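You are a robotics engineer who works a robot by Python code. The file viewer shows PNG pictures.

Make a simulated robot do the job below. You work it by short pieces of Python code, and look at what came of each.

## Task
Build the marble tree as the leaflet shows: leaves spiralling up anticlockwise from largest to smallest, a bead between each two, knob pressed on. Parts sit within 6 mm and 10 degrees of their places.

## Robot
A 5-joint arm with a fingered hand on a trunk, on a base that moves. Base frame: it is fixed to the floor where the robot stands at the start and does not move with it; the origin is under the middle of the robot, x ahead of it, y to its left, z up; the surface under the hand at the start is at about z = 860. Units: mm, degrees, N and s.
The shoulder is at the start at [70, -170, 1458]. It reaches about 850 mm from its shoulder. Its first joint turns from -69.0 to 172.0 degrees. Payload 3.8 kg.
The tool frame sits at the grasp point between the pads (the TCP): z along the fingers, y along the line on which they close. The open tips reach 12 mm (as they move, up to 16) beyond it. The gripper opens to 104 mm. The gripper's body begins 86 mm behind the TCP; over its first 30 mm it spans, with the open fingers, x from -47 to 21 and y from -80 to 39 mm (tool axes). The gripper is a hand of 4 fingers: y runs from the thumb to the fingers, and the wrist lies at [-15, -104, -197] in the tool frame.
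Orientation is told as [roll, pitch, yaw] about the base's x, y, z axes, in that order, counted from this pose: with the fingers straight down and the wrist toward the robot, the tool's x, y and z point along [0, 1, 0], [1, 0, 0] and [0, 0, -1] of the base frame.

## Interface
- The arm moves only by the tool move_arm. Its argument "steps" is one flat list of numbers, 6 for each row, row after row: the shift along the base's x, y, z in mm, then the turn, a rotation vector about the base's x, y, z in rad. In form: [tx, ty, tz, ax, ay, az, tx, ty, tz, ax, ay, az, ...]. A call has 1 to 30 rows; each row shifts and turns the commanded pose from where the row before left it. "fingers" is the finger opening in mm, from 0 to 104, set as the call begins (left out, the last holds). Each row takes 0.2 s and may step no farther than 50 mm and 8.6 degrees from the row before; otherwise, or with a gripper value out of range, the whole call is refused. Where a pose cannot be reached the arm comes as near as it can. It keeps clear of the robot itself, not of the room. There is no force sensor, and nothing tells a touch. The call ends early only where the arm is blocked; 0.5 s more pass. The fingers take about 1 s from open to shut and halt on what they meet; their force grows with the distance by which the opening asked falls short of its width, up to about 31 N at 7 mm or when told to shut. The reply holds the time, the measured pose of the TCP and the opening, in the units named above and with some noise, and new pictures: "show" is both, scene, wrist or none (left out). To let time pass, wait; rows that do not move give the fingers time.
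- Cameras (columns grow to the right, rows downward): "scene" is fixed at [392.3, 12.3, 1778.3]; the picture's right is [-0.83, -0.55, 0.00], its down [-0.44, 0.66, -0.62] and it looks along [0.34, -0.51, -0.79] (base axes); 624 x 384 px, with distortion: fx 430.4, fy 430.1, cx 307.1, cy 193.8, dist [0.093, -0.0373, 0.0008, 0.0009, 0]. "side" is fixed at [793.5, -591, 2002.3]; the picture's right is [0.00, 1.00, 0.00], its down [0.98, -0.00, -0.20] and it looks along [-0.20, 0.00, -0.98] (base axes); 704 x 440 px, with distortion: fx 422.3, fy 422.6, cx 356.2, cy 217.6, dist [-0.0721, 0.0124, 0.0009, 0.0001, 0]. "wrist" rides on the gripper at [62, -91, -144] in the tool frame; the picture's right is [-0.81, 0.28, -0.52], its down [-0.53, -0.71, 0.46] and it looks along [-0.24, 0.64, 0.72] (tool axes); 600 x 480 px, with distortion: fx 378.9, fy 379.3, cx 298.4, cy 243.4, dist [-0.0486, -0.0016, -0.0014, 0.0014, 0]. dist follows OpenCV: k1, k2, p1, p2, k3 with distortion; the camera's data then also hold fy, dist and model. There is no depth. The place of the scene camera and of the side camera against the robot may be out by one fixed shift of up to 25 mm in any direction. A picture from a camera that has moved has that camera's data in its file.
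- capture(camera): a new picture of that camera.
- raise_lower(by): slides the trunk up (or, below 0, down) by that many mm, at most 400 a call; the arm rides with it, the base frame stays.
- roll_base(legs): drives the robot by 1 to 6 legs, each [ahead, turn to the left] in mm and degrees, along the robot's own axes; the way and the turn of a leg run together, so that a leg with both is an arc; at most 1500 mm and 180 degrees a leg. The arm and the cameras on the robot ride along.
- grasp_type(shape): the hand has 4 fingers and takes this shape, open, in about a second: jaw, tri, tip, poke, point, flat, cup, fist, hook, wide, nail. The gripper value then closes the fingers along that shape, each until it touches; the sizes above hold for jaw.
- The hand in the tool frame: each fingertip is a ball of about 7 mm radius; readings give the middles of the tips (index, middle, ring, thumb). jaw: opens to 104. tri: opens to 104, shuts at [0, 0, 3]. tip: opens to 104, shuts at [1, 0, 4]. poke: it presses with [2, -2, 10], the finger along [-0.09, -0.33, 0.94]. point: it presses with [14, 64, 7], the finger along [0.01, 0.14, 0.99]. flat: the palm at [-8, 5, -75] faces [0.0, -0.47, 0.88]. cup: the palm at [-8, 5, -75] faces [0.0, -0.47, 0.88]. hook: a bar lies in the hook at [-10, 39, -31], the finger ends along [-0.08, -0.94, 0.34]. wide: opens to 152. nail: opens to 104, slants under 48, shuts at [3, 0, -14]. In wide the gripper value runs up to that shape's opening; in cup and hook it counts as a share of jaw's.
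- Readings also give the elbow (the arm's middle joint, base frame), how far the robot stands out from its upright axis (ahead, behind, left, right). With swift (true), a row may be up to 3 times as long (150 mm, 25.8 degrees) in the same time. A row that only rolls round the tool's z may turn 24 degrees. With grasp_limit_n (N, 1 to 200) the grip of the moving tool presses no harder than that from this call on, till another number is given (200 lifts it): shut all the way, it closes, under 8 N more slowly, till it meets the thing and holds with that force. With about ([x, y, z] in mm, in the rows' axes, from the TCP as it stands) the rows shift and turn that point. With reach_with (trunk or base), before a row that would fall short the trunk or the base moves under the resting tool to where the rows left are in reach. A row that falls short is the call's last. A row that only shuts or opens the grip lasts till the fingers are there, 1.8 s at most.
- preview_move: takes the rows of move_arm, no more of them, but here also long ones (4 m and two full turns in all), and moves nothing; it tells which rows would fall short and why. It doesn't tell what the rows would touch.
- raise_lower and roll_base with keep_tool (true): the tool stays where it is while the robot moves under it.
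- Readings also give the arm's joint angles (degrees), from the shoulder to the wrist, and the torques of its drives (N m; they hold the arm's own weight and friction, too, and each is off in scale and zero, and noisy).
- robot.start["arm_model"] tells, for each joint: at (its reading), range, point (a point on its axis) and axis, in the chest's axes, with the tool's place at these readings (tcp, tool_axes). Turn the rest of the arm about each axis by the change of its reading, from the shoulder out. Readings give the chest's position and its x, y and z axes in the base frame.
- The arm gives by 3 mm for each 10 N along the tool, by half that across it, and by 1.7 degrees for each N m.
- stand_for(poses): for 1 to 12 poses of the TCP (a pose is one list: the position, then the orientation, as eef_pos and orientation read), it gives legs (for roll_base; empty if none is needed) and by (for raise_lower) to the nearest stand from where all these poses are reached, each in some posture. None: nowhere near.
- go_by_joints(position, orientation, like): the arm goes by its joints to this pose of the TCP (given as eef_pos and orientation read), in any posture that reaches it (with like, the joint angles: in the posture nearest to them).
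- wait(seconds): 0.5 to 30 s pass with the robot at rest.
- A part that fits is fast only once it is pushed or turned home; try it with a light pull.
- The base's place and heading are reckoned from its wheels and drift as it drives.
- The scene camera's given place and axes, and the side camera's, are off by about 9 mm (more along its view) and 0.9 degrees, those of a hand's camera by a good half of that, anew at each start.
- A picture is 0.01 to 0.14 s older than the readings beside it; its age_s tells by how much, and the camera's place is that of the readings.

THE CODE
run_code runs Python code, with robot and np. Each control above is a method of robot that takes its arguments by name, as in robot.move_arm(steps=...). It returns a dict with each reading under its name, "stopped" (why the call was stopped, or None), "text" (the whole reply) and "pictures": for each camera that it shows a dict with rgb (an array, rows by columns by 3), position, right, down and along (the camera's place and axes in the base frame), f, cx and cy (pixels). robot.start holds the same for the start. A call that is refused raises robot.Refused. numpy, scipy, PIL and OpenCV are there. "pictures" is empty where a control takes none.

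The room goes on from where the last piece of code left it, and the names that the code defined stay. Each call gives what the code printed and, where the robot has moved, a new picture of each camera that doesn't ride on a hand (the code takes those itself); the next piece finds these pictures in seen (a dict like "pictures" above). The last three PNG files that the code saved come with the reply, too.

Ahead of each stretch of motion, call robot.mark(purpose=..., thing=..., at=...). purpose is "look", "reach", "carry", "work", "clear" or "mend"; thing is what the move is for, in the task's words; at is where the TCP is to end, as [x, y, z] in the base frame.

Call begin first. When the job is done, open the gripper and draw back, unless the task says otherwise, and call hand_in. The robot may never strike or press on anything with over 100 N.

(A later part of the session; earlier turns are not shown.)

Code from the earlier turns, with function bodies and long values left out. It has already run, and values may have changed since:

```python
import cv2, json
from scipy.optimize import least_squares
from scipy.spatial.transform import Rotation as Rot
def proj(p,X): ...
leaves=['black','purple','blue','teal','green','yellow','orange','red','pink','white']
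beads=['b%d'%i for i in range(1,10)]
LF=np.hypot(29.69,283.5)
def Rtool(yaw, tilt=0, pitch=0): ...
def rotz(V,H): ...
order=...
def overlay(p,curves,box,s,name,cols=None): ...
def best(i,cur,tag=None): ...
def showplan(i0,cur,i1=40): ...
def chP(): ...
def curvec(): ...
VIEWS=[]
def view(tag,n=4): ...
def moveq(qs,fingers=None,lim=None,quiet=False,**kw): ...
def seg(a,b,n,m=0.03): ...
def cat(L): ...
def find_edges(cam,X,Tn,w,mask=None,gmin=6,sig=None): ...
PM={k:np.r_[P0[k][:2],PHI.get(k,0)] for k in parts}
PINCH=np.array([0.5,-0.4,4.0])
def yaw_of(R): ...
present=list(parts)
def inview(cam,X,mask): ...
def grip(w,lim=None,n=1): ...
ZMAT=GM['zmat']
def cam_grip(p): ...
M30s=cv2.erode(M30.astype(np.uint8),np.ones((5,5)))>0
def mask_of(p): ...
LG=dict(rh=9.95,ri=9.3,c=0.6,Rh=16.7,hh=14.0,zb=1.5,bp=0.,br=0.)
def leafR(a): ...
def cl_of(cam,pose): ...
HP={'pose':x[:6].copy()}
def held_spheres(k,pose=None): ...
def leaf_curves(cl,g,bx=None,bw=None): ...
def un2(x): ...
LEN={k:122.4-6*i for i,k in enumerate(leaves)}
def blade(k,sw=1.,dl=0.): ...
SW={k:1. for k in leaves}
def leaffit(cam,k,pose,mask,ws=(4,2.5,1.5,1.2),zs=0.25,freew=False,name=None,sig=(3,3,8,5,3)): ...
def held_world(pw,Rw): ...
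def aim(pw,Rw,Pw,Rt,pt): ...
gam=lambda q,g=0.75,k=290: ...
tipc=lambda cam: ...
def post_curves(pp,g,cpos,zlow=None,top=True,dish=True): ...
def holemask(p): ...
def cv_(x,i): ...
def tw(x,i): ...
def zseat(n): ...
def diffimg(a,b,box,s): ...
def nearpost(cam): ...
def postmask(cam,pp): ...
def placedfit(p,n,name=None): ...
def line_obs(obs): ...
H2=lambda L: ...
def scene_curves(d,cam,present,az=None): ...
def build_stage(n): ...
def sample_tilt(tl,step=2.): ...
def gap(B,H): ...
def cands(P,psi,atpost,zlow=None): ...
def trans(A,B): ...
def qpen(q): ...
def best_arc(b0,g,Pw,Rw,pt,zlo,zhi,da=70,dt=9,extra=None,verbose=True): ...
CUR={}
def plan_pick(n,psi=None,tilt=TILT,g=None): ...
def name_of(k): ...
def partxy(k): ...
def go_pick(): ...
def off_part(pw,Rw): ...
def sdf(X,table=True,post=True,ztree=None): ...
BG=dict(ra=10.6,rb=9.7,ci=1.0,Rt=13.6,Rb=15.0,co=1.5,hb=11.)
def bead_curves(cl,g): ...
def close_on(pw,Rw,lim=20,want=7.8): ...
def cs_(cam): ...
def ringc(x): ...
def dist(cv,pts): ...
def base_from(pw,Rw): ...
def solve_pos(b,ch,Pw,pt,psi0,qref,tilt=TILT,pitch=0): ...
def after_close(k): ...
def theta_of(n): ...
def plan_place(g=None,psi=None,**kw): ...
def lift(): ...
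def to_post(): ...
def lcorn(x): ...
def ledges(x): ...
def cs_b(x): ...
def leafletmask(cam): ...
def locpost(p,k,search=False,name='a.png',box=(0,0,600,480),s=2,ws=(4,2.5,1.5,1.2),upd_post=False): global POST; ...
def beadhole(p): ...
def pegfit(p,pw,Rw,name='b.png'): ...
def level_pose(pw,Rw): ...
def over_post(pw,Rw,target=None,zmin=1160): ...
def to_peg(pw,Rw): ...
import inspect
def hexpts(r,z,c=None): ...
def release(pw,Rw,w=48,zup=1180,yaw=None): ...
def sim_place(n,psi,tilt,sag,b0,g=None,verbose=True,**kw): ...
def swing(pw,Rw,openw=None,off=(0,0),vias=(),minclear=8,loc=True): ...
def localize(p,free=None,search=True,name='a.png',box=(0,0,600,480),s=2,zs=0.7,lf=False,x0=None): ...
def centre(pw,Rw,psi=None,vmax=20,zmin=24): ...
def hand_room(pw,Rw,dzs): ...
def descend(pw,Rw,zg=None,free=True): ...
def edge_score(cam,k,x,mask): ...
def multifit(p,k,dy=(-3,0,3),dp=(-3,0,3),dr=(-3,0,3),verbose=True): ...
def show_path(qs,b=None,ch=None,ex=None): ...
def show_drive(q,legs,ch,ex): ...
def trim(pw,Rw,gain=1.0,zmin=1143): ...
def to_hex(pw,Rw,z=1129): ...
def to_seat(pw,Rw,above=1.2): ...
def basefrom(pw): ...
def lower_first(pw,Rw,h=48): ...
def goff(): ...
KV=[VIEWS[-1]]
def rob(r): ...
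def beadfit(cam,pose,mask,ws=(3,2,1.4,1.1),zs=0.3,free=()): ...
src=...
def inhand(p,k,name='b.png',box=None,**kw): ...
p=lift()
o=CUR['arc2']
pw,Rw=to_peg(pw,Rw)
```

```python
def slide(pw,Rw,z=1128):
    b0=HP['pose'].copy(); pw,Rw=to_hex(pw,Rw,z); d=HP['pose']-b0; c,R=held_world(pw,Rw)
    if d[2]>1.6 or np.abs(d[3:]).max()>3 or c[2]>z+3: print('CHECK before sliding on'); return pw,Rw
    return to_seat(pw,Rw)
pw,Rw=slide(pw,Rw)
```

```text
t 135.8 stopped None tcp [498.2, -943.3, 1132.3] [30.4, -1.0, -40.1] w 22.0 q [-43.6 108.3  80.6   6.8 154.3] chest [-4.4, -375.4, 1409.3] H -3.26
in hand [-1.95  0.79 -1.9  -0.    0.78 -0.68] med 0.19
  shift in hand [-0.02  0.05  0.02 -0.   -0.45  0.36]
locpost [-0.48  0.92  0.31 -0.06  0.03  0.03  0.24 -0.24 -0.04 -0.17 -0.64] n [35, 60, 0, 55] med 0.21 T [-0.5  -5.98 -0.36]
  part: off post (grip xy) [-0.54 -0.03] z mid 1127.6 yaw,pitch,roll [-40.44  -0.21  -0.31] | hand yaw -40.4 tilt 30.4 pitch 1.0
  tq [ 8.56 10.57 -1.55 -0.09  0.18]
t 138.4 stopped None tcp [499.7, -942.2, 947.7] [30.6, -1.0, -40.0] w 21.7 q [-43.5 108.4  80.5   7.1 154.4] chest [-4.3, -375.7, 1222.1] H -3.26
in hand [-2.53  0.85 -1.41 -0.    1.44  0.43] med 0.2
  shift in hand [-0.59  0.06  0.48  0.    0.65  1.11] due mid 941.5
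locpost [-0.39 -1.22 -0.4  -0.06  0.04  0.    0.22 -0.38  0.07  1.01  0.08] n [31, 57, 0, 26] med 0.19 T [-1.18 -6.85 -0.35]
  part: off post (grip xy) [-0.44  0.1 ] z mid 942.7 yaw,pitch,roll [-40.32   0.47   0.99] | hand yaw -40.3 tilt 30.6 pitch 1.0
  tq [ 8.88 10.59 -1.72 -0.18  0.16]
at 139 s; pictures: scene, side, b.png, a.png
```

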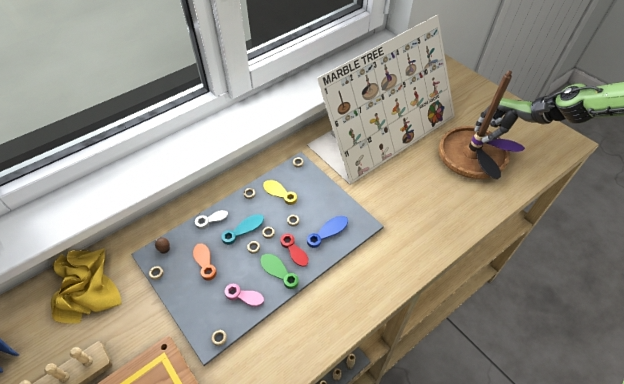

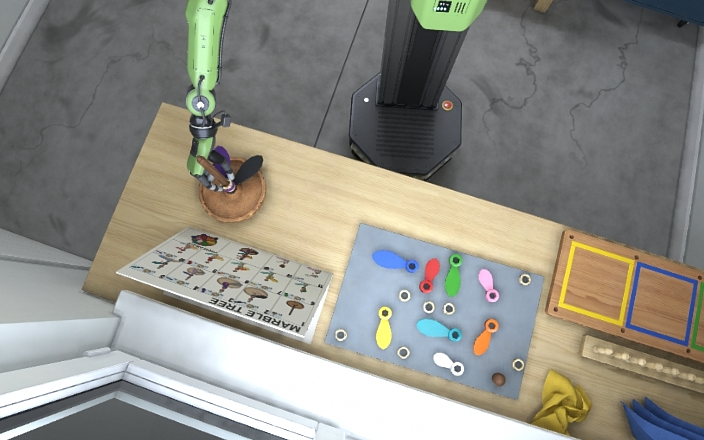

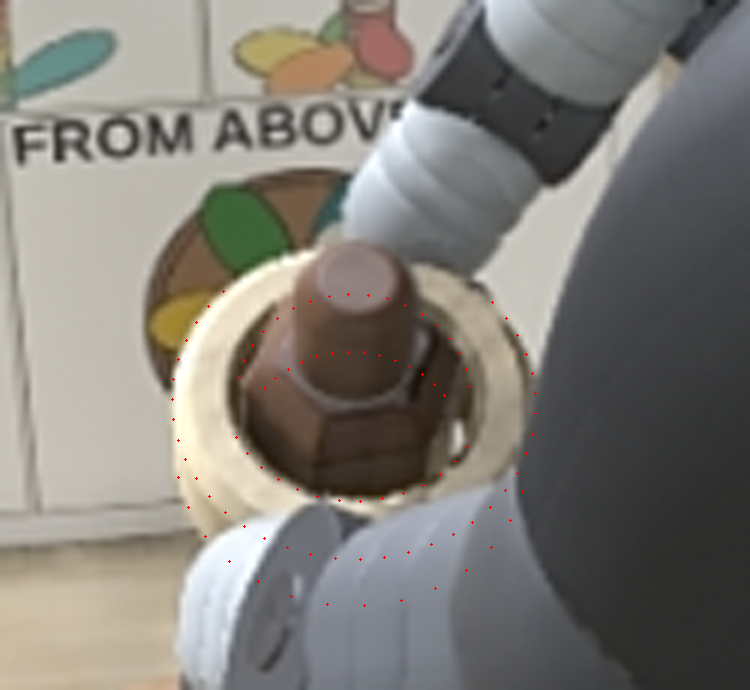

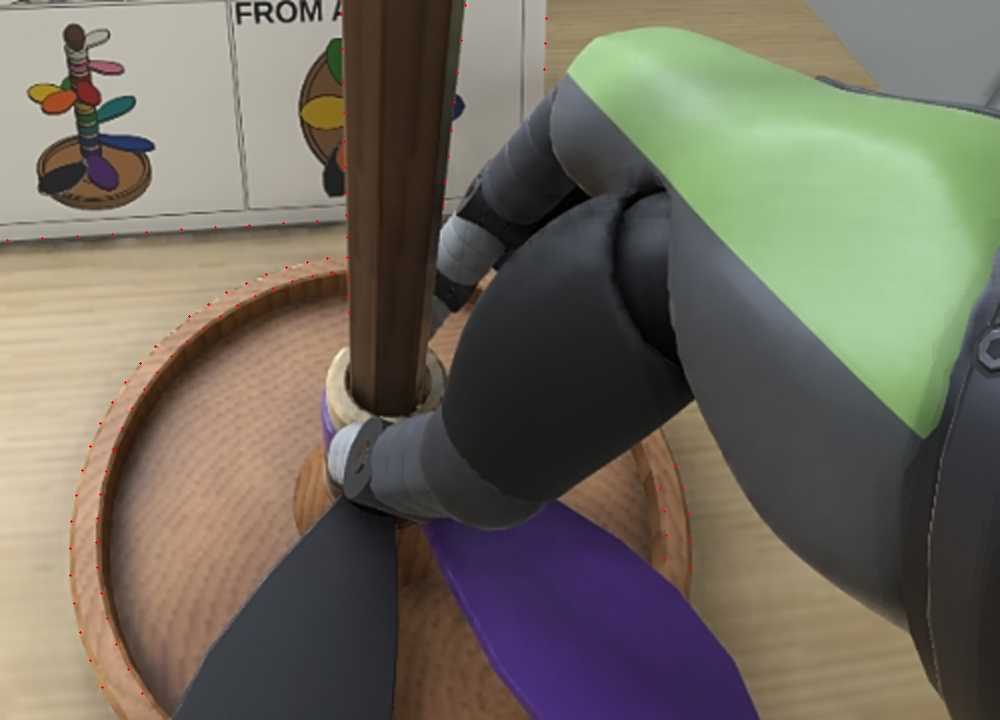

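```python
p=release(pw,Rw); pw,Rw=locpost(p,None,name=None)
def refine_leaves(views,ks):
    for k in ks:
        out=[]
        for v in views:
            if 'cam' not in v or k not in v.get('present',[]): continue
            cam=v['cam']; x=np.r_[PM[k][:2],ZMAT+7.3,PM[k][2],1,0]; m=mask_of(v)
            pts=x[:3]+np.outer([0,.5,.75,1],[LEN[k],0,0])@leafR(x[3:]).T
            if inview(cam,pts,m).sum()<3: continue
            L0,S0=LEN[k],SW[k]
            try:
                x,m_,X=leaffit(cam,k,x,m,ws=(6,4,2.5,1.5,1.2),freew=True,sig=(.5,.5,5,1.0,1)); sc=edge_score(cam,k,x,m)
                out.append(np.r_[x,LEN[k],SW[k],m_,sc[1],np.linalg.norm(cam['position']-x[:3])])
            except Exception as e: pass
            LEN[k],SW[k]=L0,S0
        out=np.array(out); print(k,'PM',PM[k],'LEN',LEN[k],len(out))
        if len(out):
            out=out[np.argsort(-out[:,9])][:4]
            for o in out: print('    ',o.round(2))
        LF[k]=out
LF={}
vs=[v for v in VIEWS if 'cam' in v and 'present' in v]; print([v['tag'] for v in vs])
refine_leaves(vs[-24:],[k for k in leaves if k in present])
```

```text
t 139.9 stopped None tcp [498.7, -942.1, 947.9] [30.6, -1.0, -40.0] w 48.8 q [-43.5 108.4  80.5   7.  154.3] chest [-4.2, -376.0, 1222.1] H -3.26
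tips [0.1, 30.6, 3.9] [0.6, -32.5, 3.5] tq [9.26, 11.08, 1.05, -1.99, 0.22, -0.11, 0.21]
t 143.2 stopped None tcp [498.9, -943.5, 1181.8] [30.8, -0.9, -39.9] w 48.8 q [-43.3 108.2  80.4   7.3 154.1] chest [-3.5, -375.9, 1458.2] H -3.26
locpost [-0.21  0.42  0.78 -0.09  0.03 -0.03 -0.03  0.25  0.05 -0.04 -0.63] n [28, 49, 0, 62] med 0.31 T [-0.89 -6.44 -0.38]
['start', 'black hover', 'black low', 'black down', 'black grip', 'black grip2', 'black lifted', 'black at post', 'b1 stand', 'b1 hover', 'b1 low', 'b1 gripped', 'b1 reopen', 'b1 before nudge', 'b1 after nudge', 'b1 centred', 'b1 low', 'b1 low2', 'b1 low3', 'b1 gripped', 'purple stand', 'purple hover', 'purple centred', 'purple low', 'purple gripped', 'b5 stand', 'b5 lowered', 'b5 hover', 'b5 low', 'b5 gripped']
blue PM [ 702.57 -457.54 -105.48] LEN 110.4 1
     [ 702.14 -457.36  877.6  -105.76    1.69    0.35  110.5     0.99    0.1    75.17  469.52]
teal PM [ 880.06 -349.26 -108.62] LEN 104.4 4
     [ 880.06 -348.75  877.62 -106.11    1.32    0.76  103.74    0.99    0.07   99.43  508.54]
     [ 880.14 -348.7   877.69 -105.94    1.66    0.91  104.07    0.98    0.08   98.61  513.  ]
     [ 880.37 -349.27  877.6  -105.94    1.89    1.53  104.46    0.98    0.1    84.69  382.1 ]
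     [ 880.48 -349.21  877.69 -105.73    2.2    -0.13  103.98    1.      0.06   55.54  256.45]
green PM [ 686.01 -339.81   -9.48] LEN 98.4 2
     [ 685.98 -339.7   877.66   -8.91    1.68   -0.04   98.08    1.04    0.07   98.86  847.23]
     [ 685.9  -339.56  877.68   -8.34    1.99    0.87   98.5     1.      0.11   64.22  492.79]
yellow PM [ 824.01 -530.61    0.09] LEN 92.4 1
     [ 823.9  -530.57  877.56   -3.03    1.2     0.27   91.89    0.99    0.09   98.99  524.22]
orange PM [ 857.48 -251.65  -29.39] LEN 86.4 14
     [ 857.19 -251.36  877.61  -30.32    1.37    0.21   86.24    0.98    0.06   99.87  413.82]
     [ 857.19 -251.33  877.62  -30.28    1.44    0.08   86.27    1.01    0.08   98.91  414.02]
     [ 857.15 -251.62  877.57  -30.27    1.52   -0.2    85.77    1.01    0.11   96.63  970.65]
     [ 857.22 -251.35  877.61  -30.35    1.49    0.29   86.19    1.      0.07   96.26  413.98]
red PM [ 755.21 -420.92  159.89] LEN 80.4 1
     [ 755.05 -421.19  877.52  159.88    1.37    0.92   80.02    0.97    0.09   72.86  805.78]
pink PM [ 779.62 -245.81 -163.8 ] LEN 74.4 14
     [ 779.73 -245.63  877.73 -161.7     1.28    0.23   74.33    0.96    0.07  105.6   948.08]
     [ 779.79 -245.44  877.84 -162.25    2.13    0.16   74.6     0.97    0.1   104.21  409.77]
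     [ 779.85 -245.45  877.81 -162.17    1.93    0.01   74.83    0.96    0.09  102.69  378.69]
     [ 779.86 -245.48  877.82 -162.22    2.06    0.05   74.74    0.97    0.09  102.64  410.72]
white PM [ 964.41 -345.75 -119.27] LEN 68.4 3
     [ 964.56 -345.66  877.69 -119.48    0.31    0.05   68.67    0.95    0.05   99.24  525.82]
     [ 964.55 -345.58  877.55 -119.17    0.31    0.08   68.45    0.96    0.09   97.    406.43]
     [ 964.57 -345.9   877.66 -119.52    0.72    0.33   68.16    0.96    0.07   86.32  545.7 ]
at 143 s; pictures: scene, side
```

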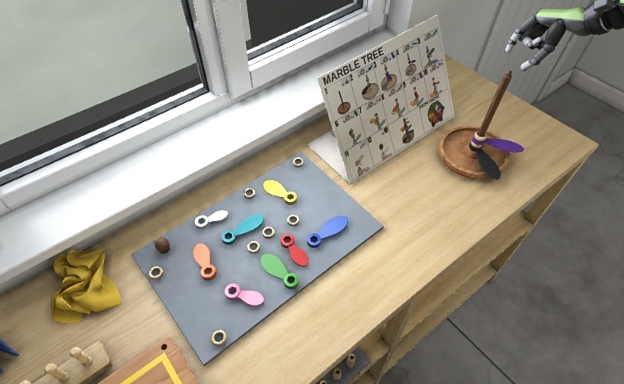

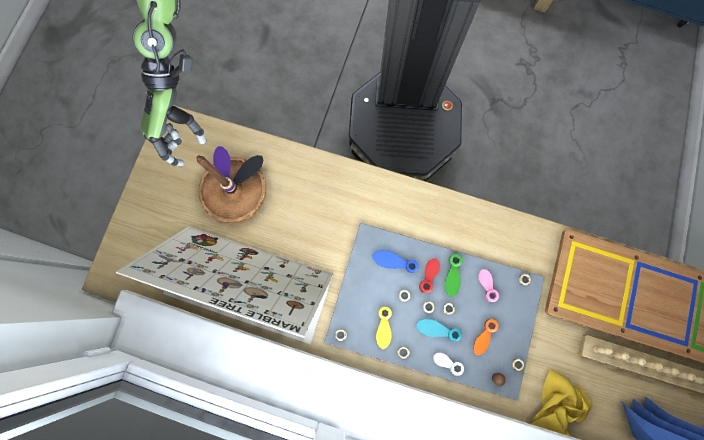

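```python
for k,o in LF.items():
    if len(o): PM[k][2]=np.median(o[:,3]); SW[k]=np.median(o[:,7]); LEN[k]=(LEN[k]+np.median(o[:,6]))/2
showplan(8,curvec(),16)
plan_pick(4,None,32); g=CUR['g']; g2=best(9,g,g[10]); b0=CUR['arc'][3]
for psi in(-6,-1,4):
    plan_pick(4,psi,32)
    for sag in(0,4): sim_place(4,psi,32,sag,CUR['arc'][3],g2)
```

```text
blue   pick  uvH [ 123. -355.   39.] ch 1236.0 q [-47. 100.  98. -20. 155.] psi -10.0 tag -95.0 rel [ 481. -499. -357.] arc [22. 43.  0.]
blue   place uvH [ 134. -345.    8.] ch 1259.0 q [-44.  92.  48.  54. 124.] psi -8.0 tag -95.0 rel [ 377. -640. -304.] arc [ 15. -31.   0.]
b6     pick  uvH [ 161. -314.   71.] ch 1242.0 q [-44.  90.  68.  31. 125.] psi 50.0 tag 0.0 rel [ 409. -572. -363.] arc [43. 62. -5.]
b6     place uvH [ 176. -302.   -9.] ch 1244.0 q [-42. 105.  73.  26. 140.] psi -30.0 tag 0.0 rel [ 504. -535. -275.] arc [ 20. -80.  -3.]
teal   pick  uvH [ 152. -336.   80.] ch 1326.0 q [-42.  68.  36.  14. 152.] psi -10.0 tag -95.0 rel [ 159. -818. -447.] arc [-46.  89.  -1.]
teal   place uvH [  65. -845.   47.] ch 1273.0 q [-47.  98.  53.  64. 113.] psi 52.0 tag -95.0 rel [ 377. -575. -293.] arc [-524.  -34.   -0.]
b4     pick  uvH [ 201. -374.   67.] ch 1256.0 q [-44.  82.  50.  44. 122.] psi 40.0 tag 0.0 rel [ 330. -654. -378.] arc [493.  21.  -1.]
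b4     place uvH [ 179. -395.    0.] ch 1299.0 q [-44. 100.  68.  46. 120.] psi 0.0 tag 0.0 rel [ 433. -521. -305.] arc [-32. -67.   4.]
Traceback (most recent call last):
  File "code55", line 36, in ev
    q,z=solveR(b,Pw,Rw,pt,g[4:9])
        ~~~~~~^^^^^^^^^^^^^^^^^^^
  File "code35", line 35, in solveR
    R=Rz_(-b[2])@Rw; s=ikz(rotz(np.array(Pw[:2])-b[:2],-b[2])-(R@pt)[:2],R,2)
                       ~~~^^^^^^^^^^^^^^^^^^^^^^^^^^^^^^^^^^^^^^^^^^^^^^^^^^^
  File "code5", line 26, in ikz
    e=armcore(Wv,a7,s1,s2)[4]
      ~~~~~~~^^^^^^^^^^^^^
  File "code5", line 11, in armcore
    return n,u,d,E,np.linalg.norm(Wv-E,axis=1)-LF
                   ~~~~~~~~~~~~~~~~~~~~~~~~~~~^~~
TypeError: unsupported operand type(s) for -: 'float' and 'dict'
at 143 s; pictures: none, as the robot has not moved
```

```python
LEAFFITS=LF
LF=np.hypot(29.69,283.5)
def survey(n,psis,tilt,sags=(0,4)):
    g=best(2*n,curvec()); g2=best(2*n+1,g,g[10] if order[n] in leaves else None)
    for psi in psis:
        plan_pick(n,psi,tilt,g)
        if CUR['arc'] is None: continue
        if order[n] in leaves:
            for sag in sags: print('     ',end=''); sim_place(n,psi,tilt,sag,CUR['arc'][3],g2)
survey(4,(-13,-8),32)
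```

```text
arc 22 42.9 (resid 0) cost 2.8 q [-46.  98.  99. -22. 156.] z -355 [-370 -340] dq 4.6 gap 124
blue psi -13 tag -95.0 drive clear 31 swing clear 200 fingers 21.9 hover z 1103
     psi -13 tilt 32 sag 0 -> place yaw -10.5 tilt 31.0 pitch -0.0 arc 15 -32.1 (resid 0) cost 2.6 q [-44.  93.  50.  52. 127.] z -303 [-319 -284] dq 3.8 gap 128
     psi -13 tilt 32 sag 4 -> place yaw -10.6 tilt 27.0 pitch -0.2 arc 15 -35.5 (resid 0) cost 2.7 q [-45.  98.  57.  45. 127.] z -297 [-313 -280] dq 3.6 gap 127
arc 22 42.9 (resid 0) cost 2.7 q [-44.  97.  96. -15. 151.] z -354 [-370 -338] dq 4.3 gap 124
blue psi -8 tag -95.0 drive clear 31 swing clear 199 fingers 21.7 hover z 1104
     psi -8 tilt 32 sag 0 -> place yaw -5.5 tilt 31.0 pitch -0.1 arc 15 -31.0 (resid 0) cost 2.9 q [-44.  94.  45.  60. 125.] z -282 [-301 -258] dq 4.4 gap 128
     psi -8 tilt 32 sag 4 -> place yaw -5.6 tilt 27.0 pitch -0.7 arc 15 -32.1 (resid 0) cost 2.7 q [-46.  96.  50.  53. 123.] z -299 [-315 -279] dq 4.0 gap 128
at 143 s; pictures: none, as the robot has not moved
```

```python
plan_pick(4,-12,34); pw,Rw=go_pick(); pw,Rw=lower_first(pw,Rw); pw,Rw=swing(pw,Rw,openw=47)
```

```text
arc 22 42.9 (resid 0) cost 2.9 q [-43.  95.  98. -19. 153.] z -353 [-370 -337] dq 4.7 gap 124
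blue psi -12 tag -95.0 drive clear 31 swing clear 198 fingers 21.8 hover z 1105
t 145.7 stopped None tcp [772.6, -425.8, 1182.3] [30.8, -0.9, 4.3] w 48.8 q [-43.4 108.3  80.4   7.2 154.2] chest [16.3, -369.9, 1458.5] H 40.9
loc [  1.57 -10.22   0.21   0.01   0.05  -0.9    0.     0.     0.  ] n 660 med 0.18 T [ 7.55 -4.62 -1.28] pinch [ 770.12 -445.25 1179.38] yaw 3.0 tilt 30.7 pitch 0.9
base [  15.57 -374.8    39.62] planned [  13.96 -375.6    39.27]
lower by -182 clear 22 end above mat 48 dq [  0. -15.  18. -27.  -2.]
t 148.3 stopped None tcp [772.0, -425.8, 1002.5] [30.6, -0.9, 4.1] w 48.8 q [-43.5 108.4  80.4   7.1 154.4] chest [16.3, -368.7, 1278.2] H 40.87
loc [ 0.31  0.66 -0.52  0.01 -0.09  0.06  0.    0.    0.  ] n 533 med 0.26 T [ 7.4  -4.75 -1.22] pinch [ 769.83 -444.25  998.55] yaw 2.9 tilt 30.6 pitch 1.0
  pinch off part (grip xy) [67.85  9.87] above mat 128.2
to [-43.12  93.33  97.88 -19.13 151.76] hover z 919 clear 23
t 149.9 stopped None tcp [705.1, -441.1, 919.6] [34.0, -0.1, -10.7] w 48.1 q [-42.9  93.   97.9 -19.2 151.3] chest [16.7, -368.9, 1278.2] H 40.87
loc [-1.41 -0.56 -0.76 -0.04 -0.   -0.05  0.    0.    0.  ] n 585 med 0.27 T [ 6.36 -4.74 -1.27] pinch [ 701.77 -458.6   916.15] yaw -12.0 tilt 34.0 pitch 0.2
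  pinch off part (grip xy) [-0.57 -1.21] above mat 45.8
at 150 s; pictures: scene, side, a.png, b.png
```

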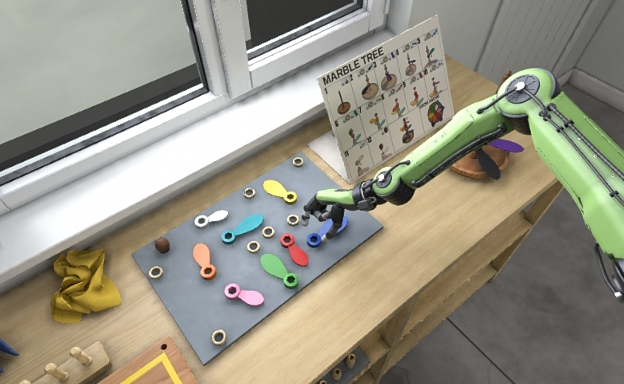

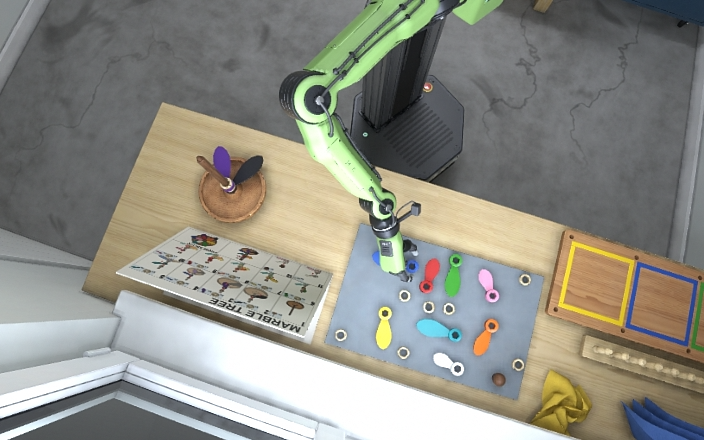

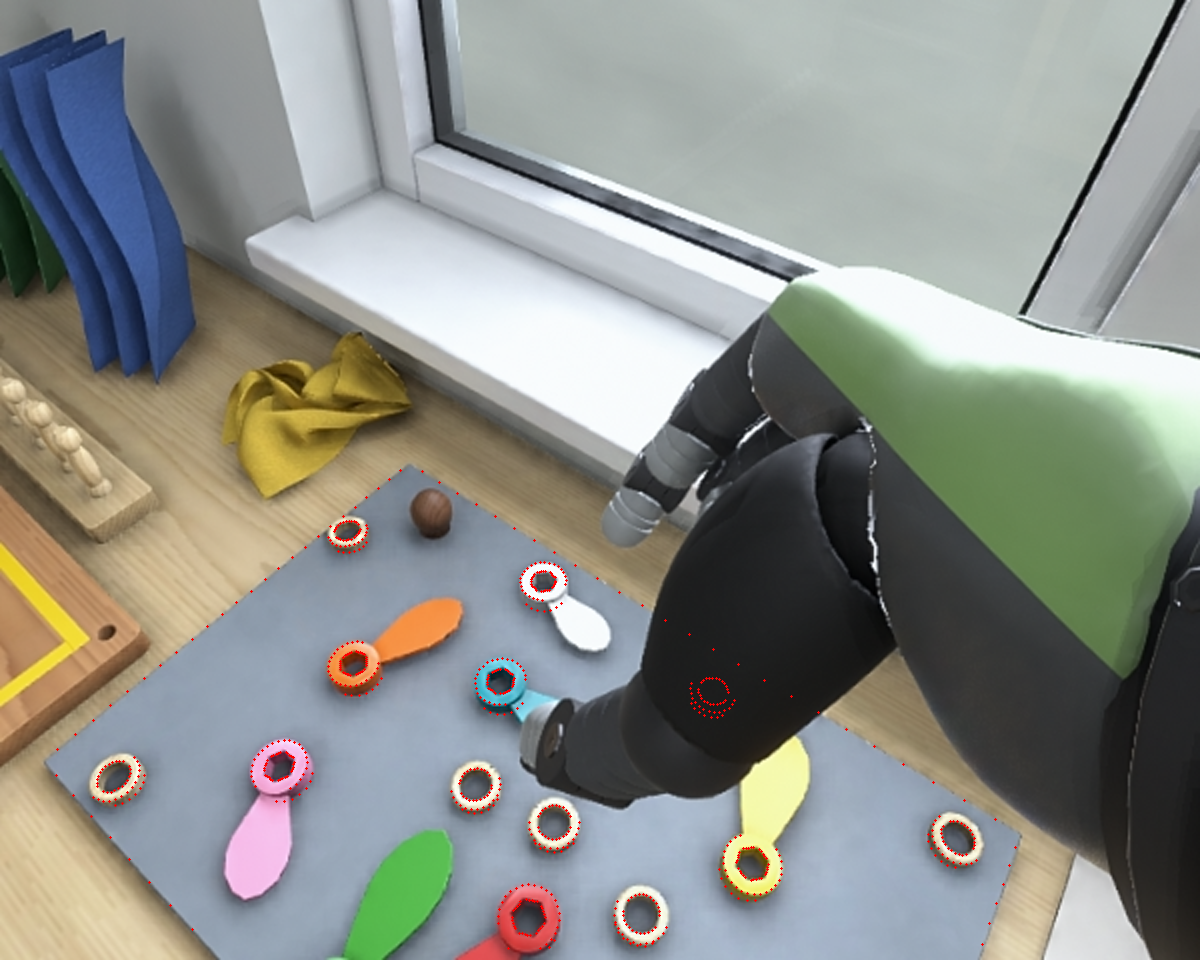

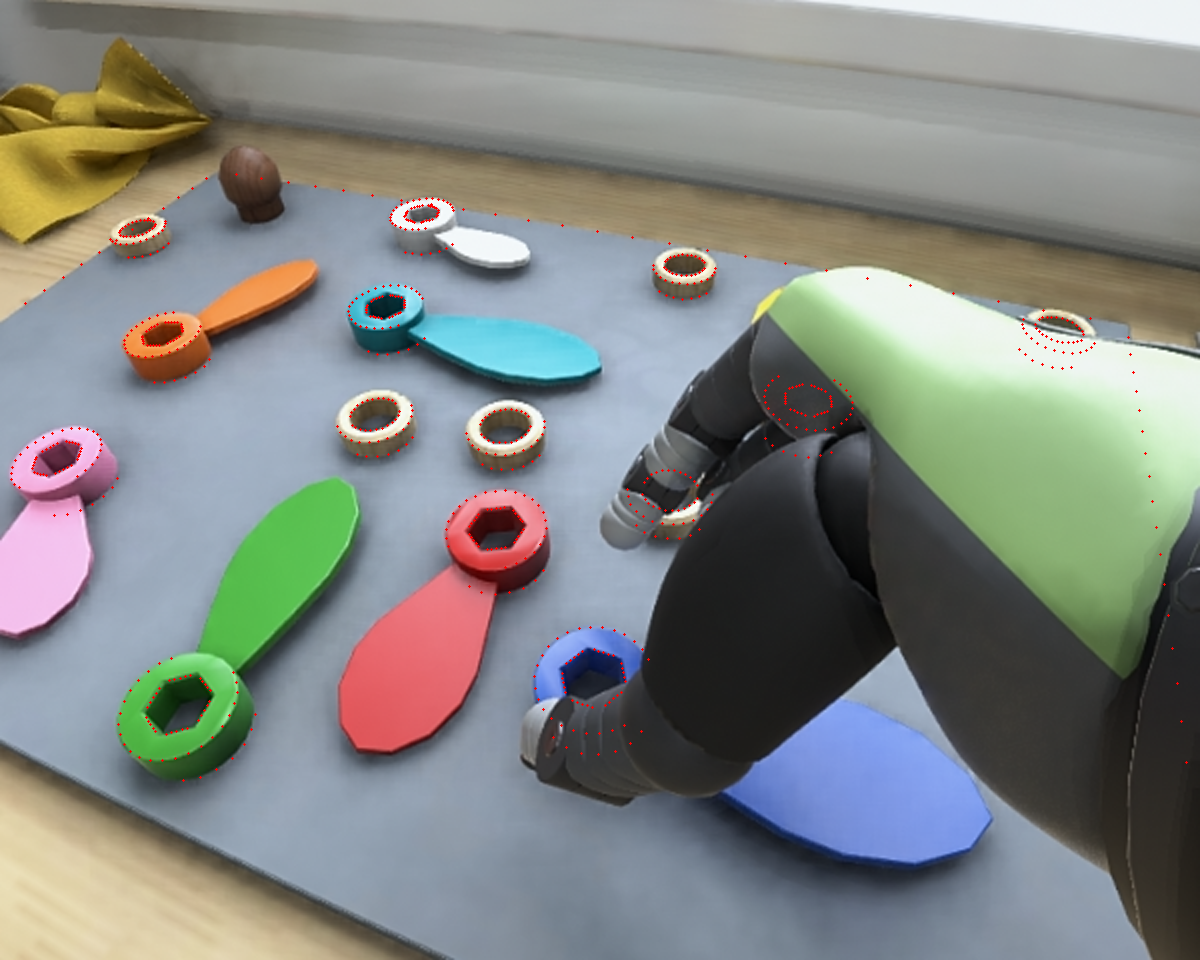

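```python
KV.append(VIEWS[-1])
def centre(pw,Rw,psi=None,vmax=20,zmin=24):
    q,z=aim(pw,Rw,partxy(CUR['k'])+goff(),Rtool(yaw_of(Rw) if psi is None else psi,CUR['tilt']),PINCH); print('centre',q,z); assert z>ZMAT+zmin
    moveq([q],vmax=vmax,nmin=1); p=view(CUR['k']+' centred',6); CUR['p']=p; pw,Rw=localize(p,search=False,name=None,zs=0.4); off_part(pw,Rw); return pw,Rw
def goff():
    return rotz(np.array([0.8,0.2] if CUR['k'] in beads else [0.6,0.5]),CUR['psi'])
pw,Rw=centre(pw,Rw); pw,Rw=descend(pw,Rw,ZMAT+7.9)
```

```text
centre [-43.19  93.86  97.8  -19.04 152.25] 918.0318182150086
t 150.4 stopped None tcp [705.6, -438.6, 922.2] [34.0, -0.1, -10.7] w 48.1 q [-43.1  93.7  98.  -19.2 152. ] chest [16.7, -368.7, 1278.2] H 40.87
loc [ 0.56 -0.45 -0.74 -0.09 -0.02  0.02  0.    0.    0.  ] n 587 med 0.28 T [ 6.79 -5.38 -1.25] pinch [ 703.   -456.84  918.52] yaw -11.9 tilt 33.9 pitch 0.1
  pinch off part (grip xy) [0.27 0.77] above mat 48.2
t 151.5 stopped None tcp [706.5, -438.0, 881.9] [34.0, -0.1, -10.7] w 48.1 q [-43.2  94.   97.9 -19.1 152.3] chest [16.8, -369.0, 1235.0] H 40.86
dtq [ 0.67 -0.79  0.52 -0.17 -0.08]
loc [-0.21  0.08 -0.99 -0.   -0.07 -0.02 -1.   -0.39  0.24] n 630 med 0.26 T [ 6.76 -5.04 -1.28] pinch [ 703.84 -456.25  877.11] yaw -11.9 tilt 34.0 pitch 0.2
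  pinch off part (grip xy) [1.86 2.11] above mat 6.8
at 152 s; pictures: scene, side, a.png
```

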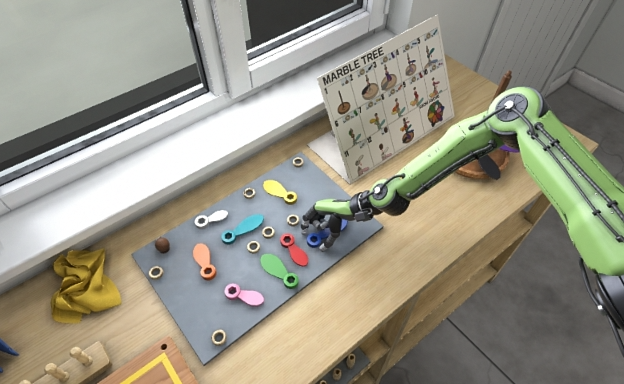

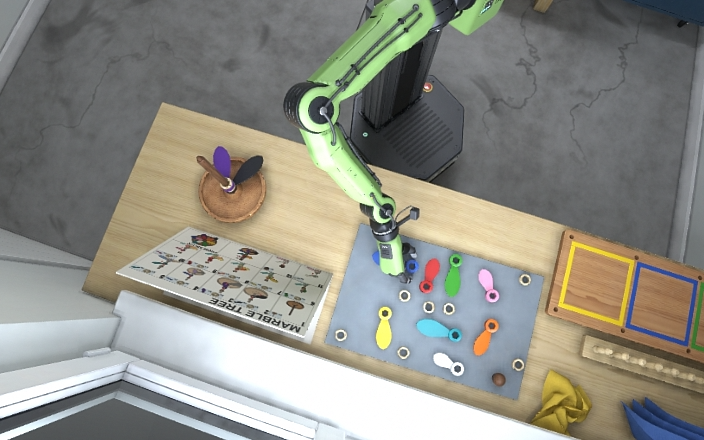

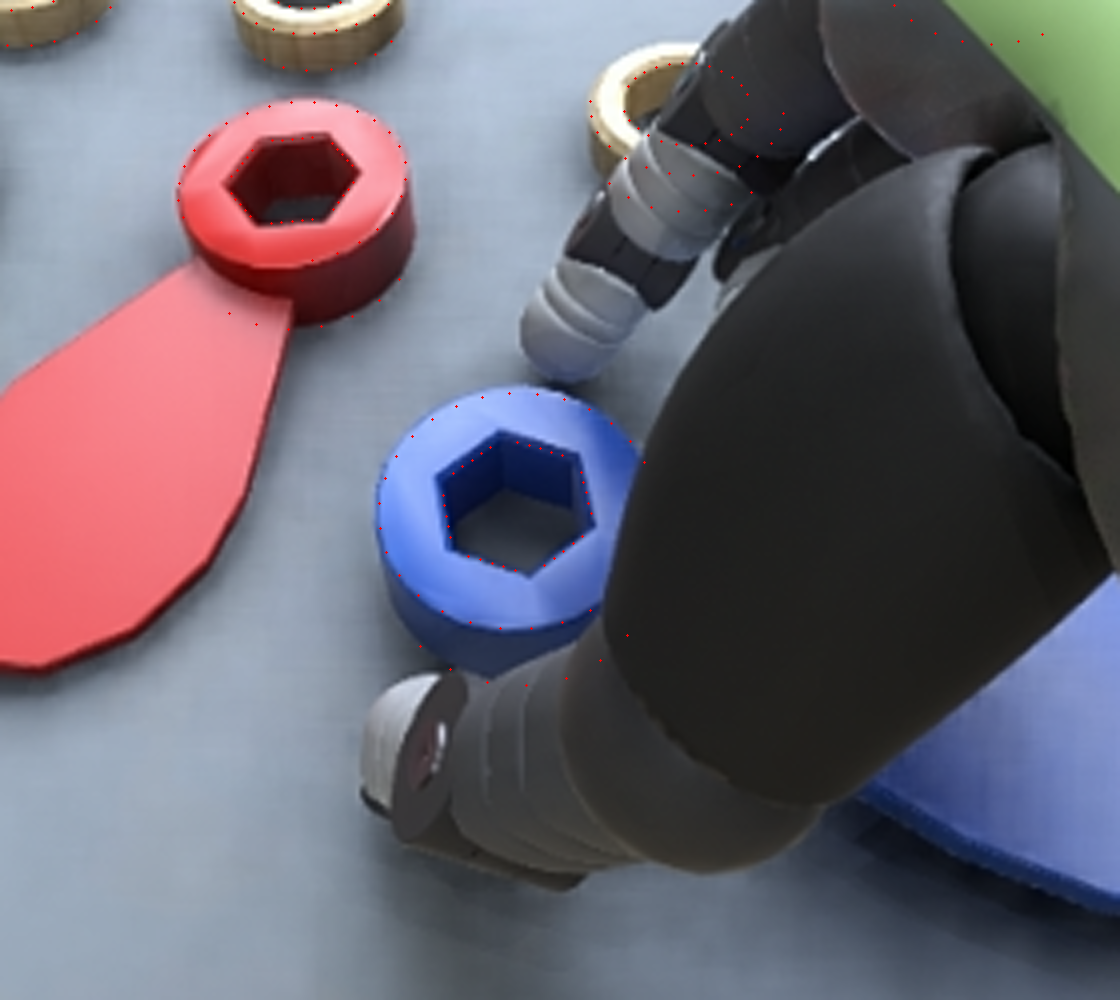

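```python
grip(0,20); p=after_close('blue'); inhand(p,'blue'); plan_place()
```

```text
t 153.6 stopped None tcp [706.2, -437.5, 881.9] [34.0, -0.1, -10.7] w 31.5 q [-43.1  94.   98.1 -19.4 152.3] chest [17.0, -369.2, 1235.1] H 40.86
tips [1.6, 20.8, 4.3] [-0.2, -23.8, 3.7] tq [6.95, 11.03, 0.96, 0.54, 0.24, -0.1, 0.19]
loc [-0.15  0.34 -1.16 -0.02 -0.07  0.03  0.    0.    0.  ] n 600 med 0.25 T [ 6.36 -5.08 -1.24] pinch [ 703.52 -455.76  877.24] yaw -11.9 tilt 34.0 pitch 0.2
expected [ -0.4   -2.48   0.69 -93.6   -3.02   1.08]
in hand [ -1.48  -1.7    1.4  -92.59  -2.55   2.08] med 0.21
arc 13 -31.4 (resid -0) cost 2.6 q [-45.  93.  47.  55. 129.] z -295 [-312 -274] dq 4.0 gap 128
place yaw -10.7 tilt 32.6 pitch -2.0 chest 1479 swing clear 98 lean 4 drive clear 18
clear at seat 15.0 chest low 1249
at 154 s; pictures: scene, side, b.png
```

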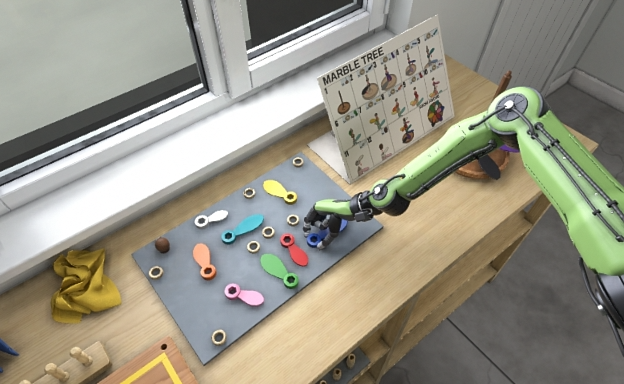

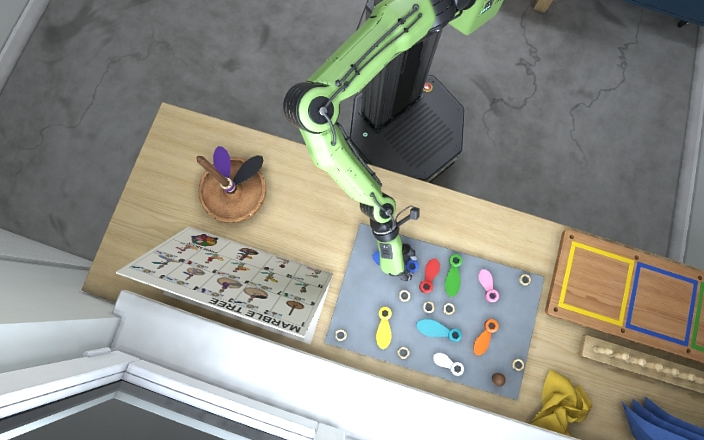

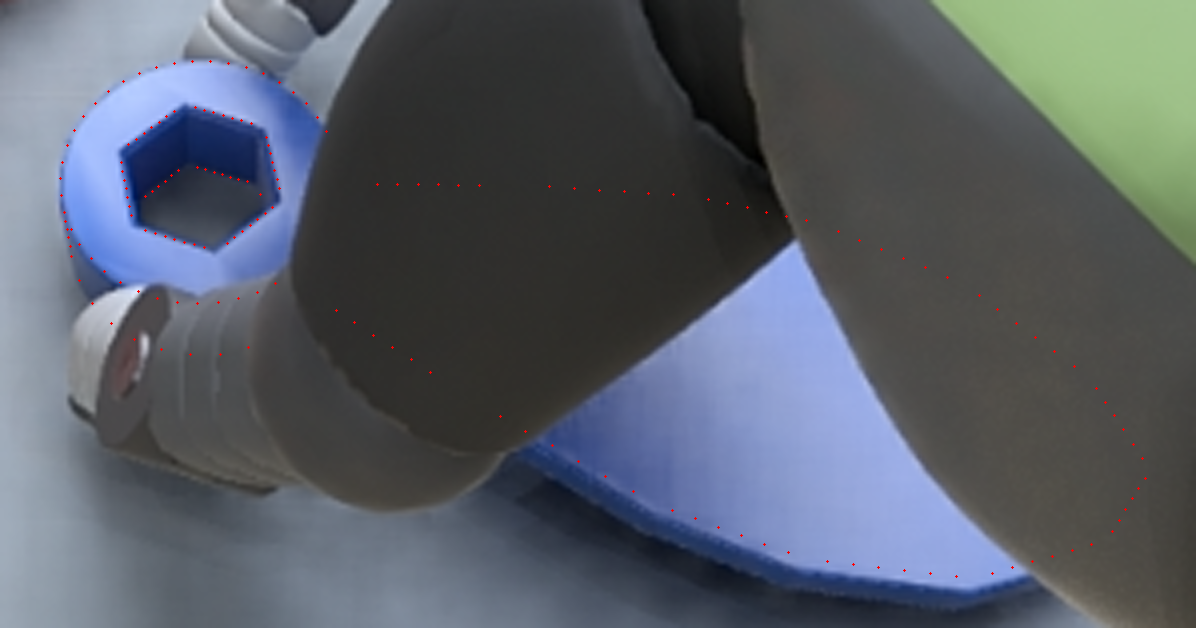

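```python
def blade_edges(k,cl):
    bx,bw=blade(k,SW[k],0); Rb=leafR([0,LG['bp'],LG['br']]); up=Rb[:,2]*1.5; L=[]; kind=[]
    for s in(1,-1):
        V=np.c_[bx,s*bw,0*bx]@Rb.T+[0,0,LG['zb']]
        for i in range(len(bx)-1):
            m=0.25 if i==0 else 0.12; d=V[i+1]-V[i]; nrm=s*np.cross(Rb[:,2],d); nrm/=np.linalg.norm(nrm); dv=cl-V[i]; c=nrm@dv/np.linalg.norm(dv)
            if c>0.3: L+=[seg(V[i]+up,V[i+1]+up,6,m),seg(V[i]-up,V[i+1]-up,6,m)]; kind+=[.7]*12
            elif c>0.0: L+=[seg(V[i]-up,V[i+1]-up,6,m)]; kind+=[1.2]*6
            else: L+=[seg(V[i]+up,V[i+1]+up,6,m)]; kind+=[.5]*6
    X,T=cat(L); return X,T,np.array(kind)
def leaffit2(cam,k,pose,mask,zs=0.5,rng=(4,6,4),sig=(3,3,8,5,3),freew=False,ws=None):
    x=np.array(pose,float); x0=x.copy(); pri=np.r_[sig[0],sig[1],zs,sig[2],sig[3],sig[4]]
    def world(x,X,T): R=leafR(x[3:6]); return x[:3]+X@R.T,T@R.T
    def refine(x,X,T,wt,ws):
        for w in ws:
            e,n,ok=find_edges(cam,*world(x,X,T),w,mask,gmin=4)
            o=least_squares(lambda x:np.r_[rob((((proj(cam,world(x,X,T)[0])-e)*n).sum(1)/wt)[ok]),(x-x0)/pri],x,max_nfev=12); x=o.x
        return x,o,ok
    Xh,Th,nh=leaf_curves(cl_of(cam,x),LG); x,o,ok=refine(x,Xh,Th,0.45,(4,2.5,1.5)); xh=x.copy()
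    Xb,Tb,wb=blade_edges(k,cl_of(cam,x)); img=cv2.GaussianBlur(np.asarray(cam['rgb'],np.float32),(0,0),0.8)
    gx=cv2.Sobel(img,cv2.CV_32F,1,0,ksize=3)/8; gy=cv2.Sobel(img,cv2.CV_32F,0,1,ksize=3)/8
    Xw,Tw=world(x,Xb,Tb); uv=proj(cam,Xw); t=proj(cam,Xw+Tw*.2)-uv; t/=np.linalg.norm(t,axis=1)[:,None]; nn=np.c_[-t[:,1],t[:,0]]
    vis=inview(cam,Xw,cv2.dilate(mask.astype(np.uint8),np.ones((7,7),np.uint8))>0); cands=[xh[3:]]
    if vis.sum()>5:
        G=np.array(np.meshgrid(*[np.arange(-r,r+.01,0.5) for r in rng],indexing='ij')).reshape(3,-1).T
        Rs=Rot.from_euler('ZYX',xh[3:]+G,degrees=True).as_matrix(); P=x[:3]+np.einsum('gij,nj->gni',Rs,Xb[vis]); U=proj(cam,P.reshape(-1,3)).reshape(len(G),-1,2).astype(np.float32)
        d=cv2.remap(gx,U[...,0],U[...,1],cv2.INTER_LINEAR)*nn[vis,0][None,:,None]+cv2.remap(gy,U[...,0],U[...,1],cv2.INTER_LINEAR)*nn[vis,1][None,:,None]
        S=np.sqrt(np.minimum(np.linalg.norm(d,axis=2),60)); S=np.where(mask[np.clip(U[...,1],0,479).astype(int),np.clip(U[...,0],0,599).astype(int)],2.0,S).mean(1)-0.5*((G/[2.5,3.5,2.5])**2).sum(1)*0.35
        for j in np.argsort(-S)[:200]:
            a=xh[3:]+G[j]
            if all(np.abs(a-c).max()>1.2 for c in cands[1:]): cands.append(a)
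            if len(cands)>3: break
    X=np.r_[Xh,Xb]; T=np.r_[Th,Tb]; wt=np.r_[np.full(nh,.45),wb]; res=[]
    for a in cands:
        y,o,ok=refine(np.r_[xh[:3],a],X,T,wt,(1.8,1.3,1.1)); r=o.fun[:ok.sum()]; res.append((np.exp(-r*r).sum()-0.3*(o.fun[-6:]**2).sum(),y,np.median(np.abs(r))*.45))
    sc,x,m=max(res,key=lambda r:r[0]); return x,m,world(x,X,T)[0]
def inhand(p,k,name='b.png',box=None,**kw):
    cg=cam_grip(p); kw.setdefault('zs',0.5); mask=M30s
    if k in leaves and p.get('postmask') is not None: mask=mask|p['postmask']
    x,m,X=(leaffit2(cg,k,HP['pose'],mask,**kw) if k in leaves else beadfit(cg,HP['pose'],mask,**kw)); HP['pose']=x; print('in hand',x,'med',round(m,2)); uv=proj(cg,X)
    if name:
        lo=np.maximum(uv.min(0)-14,0).astype(int); hi=np.minimum(uv.max(0)+14,[600,480]).astype(int); overlay(gam(p,.8,265),[uv],box or (*lo,*hi),4 if k in leaves else 6,name)
    return x
HP['pose']=np.array([-0.4,-2.48,0.69,-93.6,-3.02,1.08]); inhand(p,'blue',zs=0.3)
```

```text
in hand [ -1.14  -1.56   0.79 -94.12  -2.06   2.36] med 0.14
at 154 s; pictures: b.png
```

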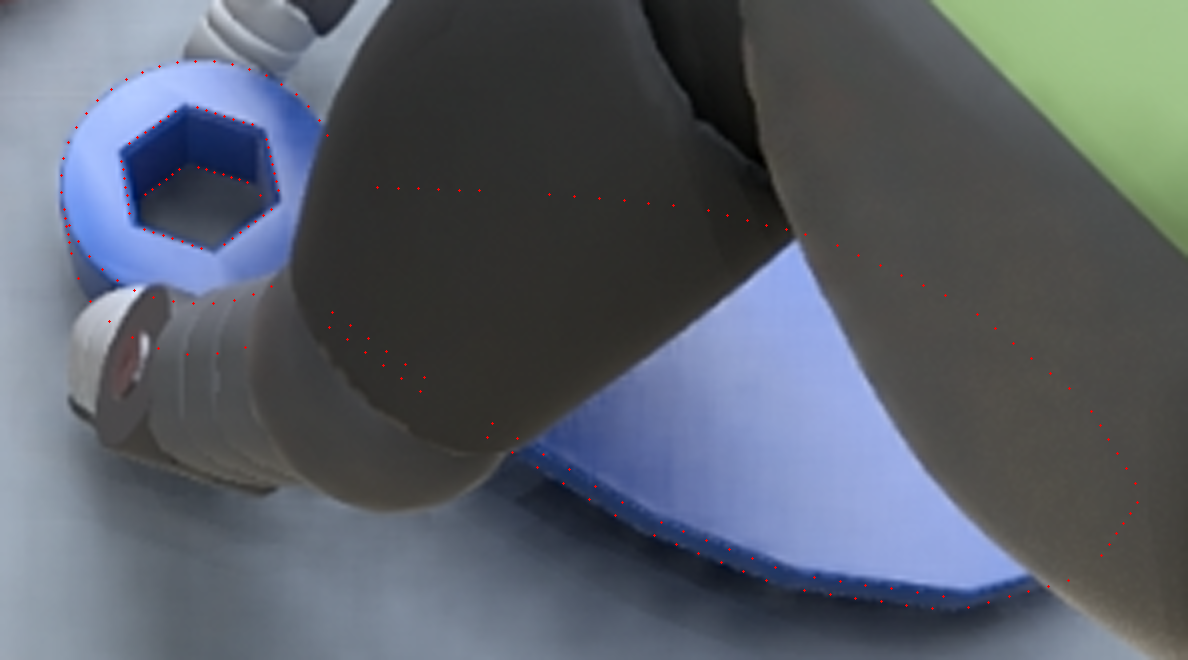

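```python
plan_place(CUR['g2']); p=lift(); plan_place(CUR['g2']); o=CUR['arc2']; ex=held_spheres('blue'); show_drive(o[4],[o[1:3]],chP()[2],ex); print(chP()[2]+o[5])
```

```text
arc 13 -31.4 (resid -0) cost 2.8 q [-45.  94.  46.  57. 129.] z -289 [-307 -267] dq 4.2 gap 128
place yaw -9.2 tilt 32.2 pitch -2.2 chest 1473 swing clear 96 lean 4 drive clear 18
clear at seat 15.0 chest low 1243
t 156.8 stopped None tcp [706.8, -439.9, 1118.3] [34.0, 0.0, -10.7] w 32.0 q [-43.1  93.7  98.1 -19.3 152. ] chest [16.8, -370.7, 1473.2] H 40.86
[1.1, 20.7, 3.5] [2.7, -23.1, 3.0]
in hand [ -1.27  -1.07   1.03 -95.57   0.19   1.09] med 0.17
arc 14 -31.4 (resid 1) cost 2.6 q [-45.  94.  48.  55. 125.] z -299 [-316 -279] dq 4.0 gap 127
place yaw -7.7 tilt 29.9 pitch -1.1 chest 1483 swing clear 100 lean 4 drive clear 18
clear at seat 14.0 chest low 1253
[(99, 32), (104, 32), (109, 32), (117, 32), (125, 32), (135, 32), (117, 32), (87, 32), (60, 32), (38, 31), (20, 31), (12, 30), (8, 29)] gap [122. 126. 130. 135. 140. 147. 148. 143. 139. 135. 132. 129. 127.]
1174.1511908794105
at 157 s; pictures: scene, side, b.png
```

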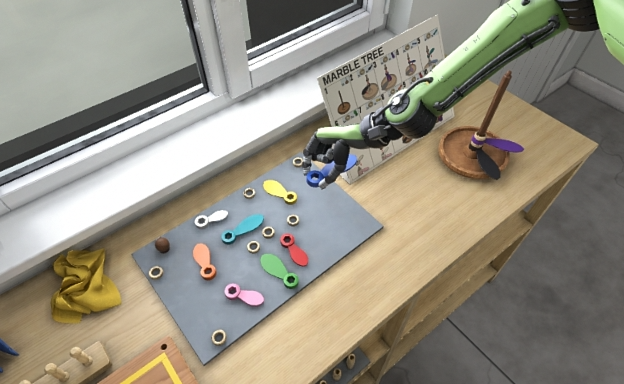

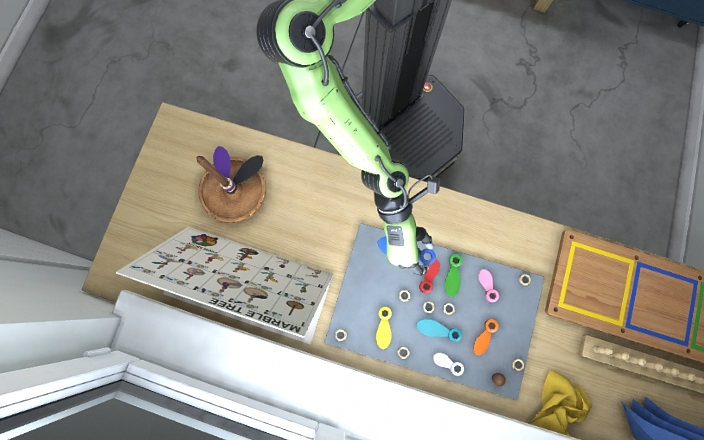

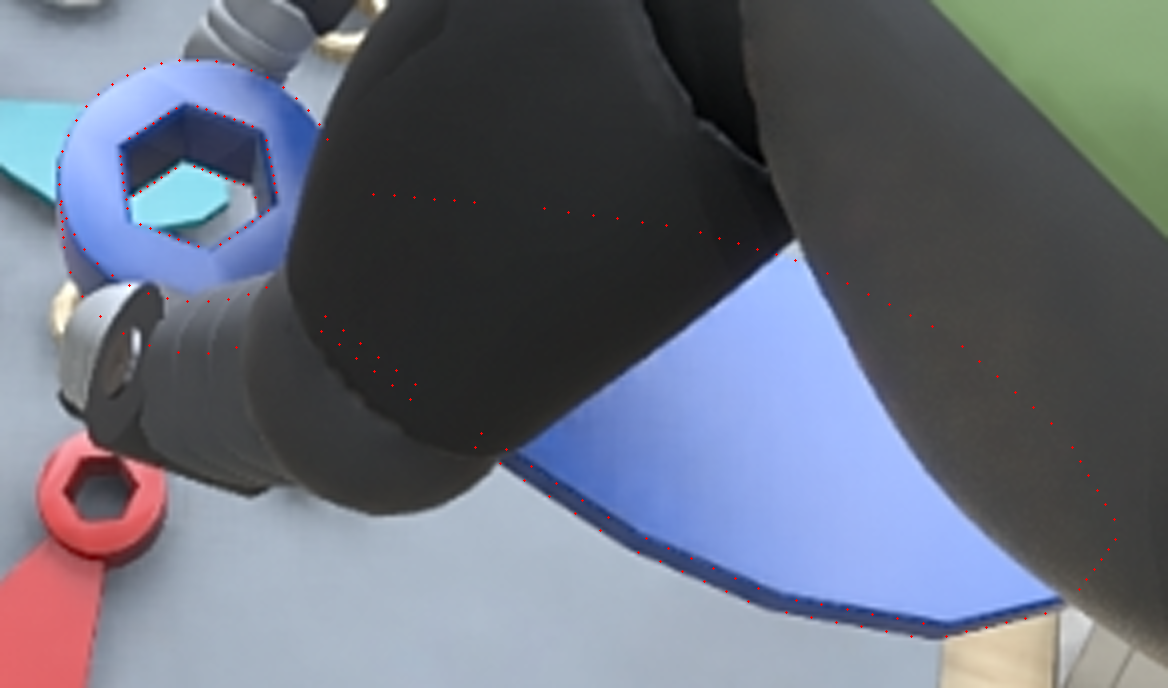

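```python
pw,Rw=to_post()
```

```text
t 159.5 stopped None tcp [721.9, -607.6, 1176.2] [29.9, 1.2, 25.0] w 31.0 q [-45.4  93.7  48.   54.9 125.3] chest [16.5, -370.6, 1473.7] H 40.86
t 161.6 stopped None tcp [504.1, -935.5, 1175.7] [29.8, 1.2, -7.0] w 31.1 q [-45.4  93.7  48.   54.7 125.5] chest [28.2, -363.7, 1473.9] H 9.15
in hand [ -1.01  -1.03   0.79 -95.06   1.48   1.39] med 0.12
locpost [ 2.83  2.47  1.09 -0.01 -0.07  0.57  0.6  -0.19  0.03 -0.21 -1.14] n [38, 58, 394, 71] med 0.17 T [-0.74 -7.26 -0.68]
  part: off post (grip xy) [-1.41  0.71] z mid 1174.1 yaw,pitch,roll [-102.7     1.24    0.26] | hand yaw -7.6 tilt 29.9 pitch -1.1
base [  23.16 -371.27    8.47] planned [  27.97 -370.35    8.26]
at 162 s; pictures: scene, side, a.png
```

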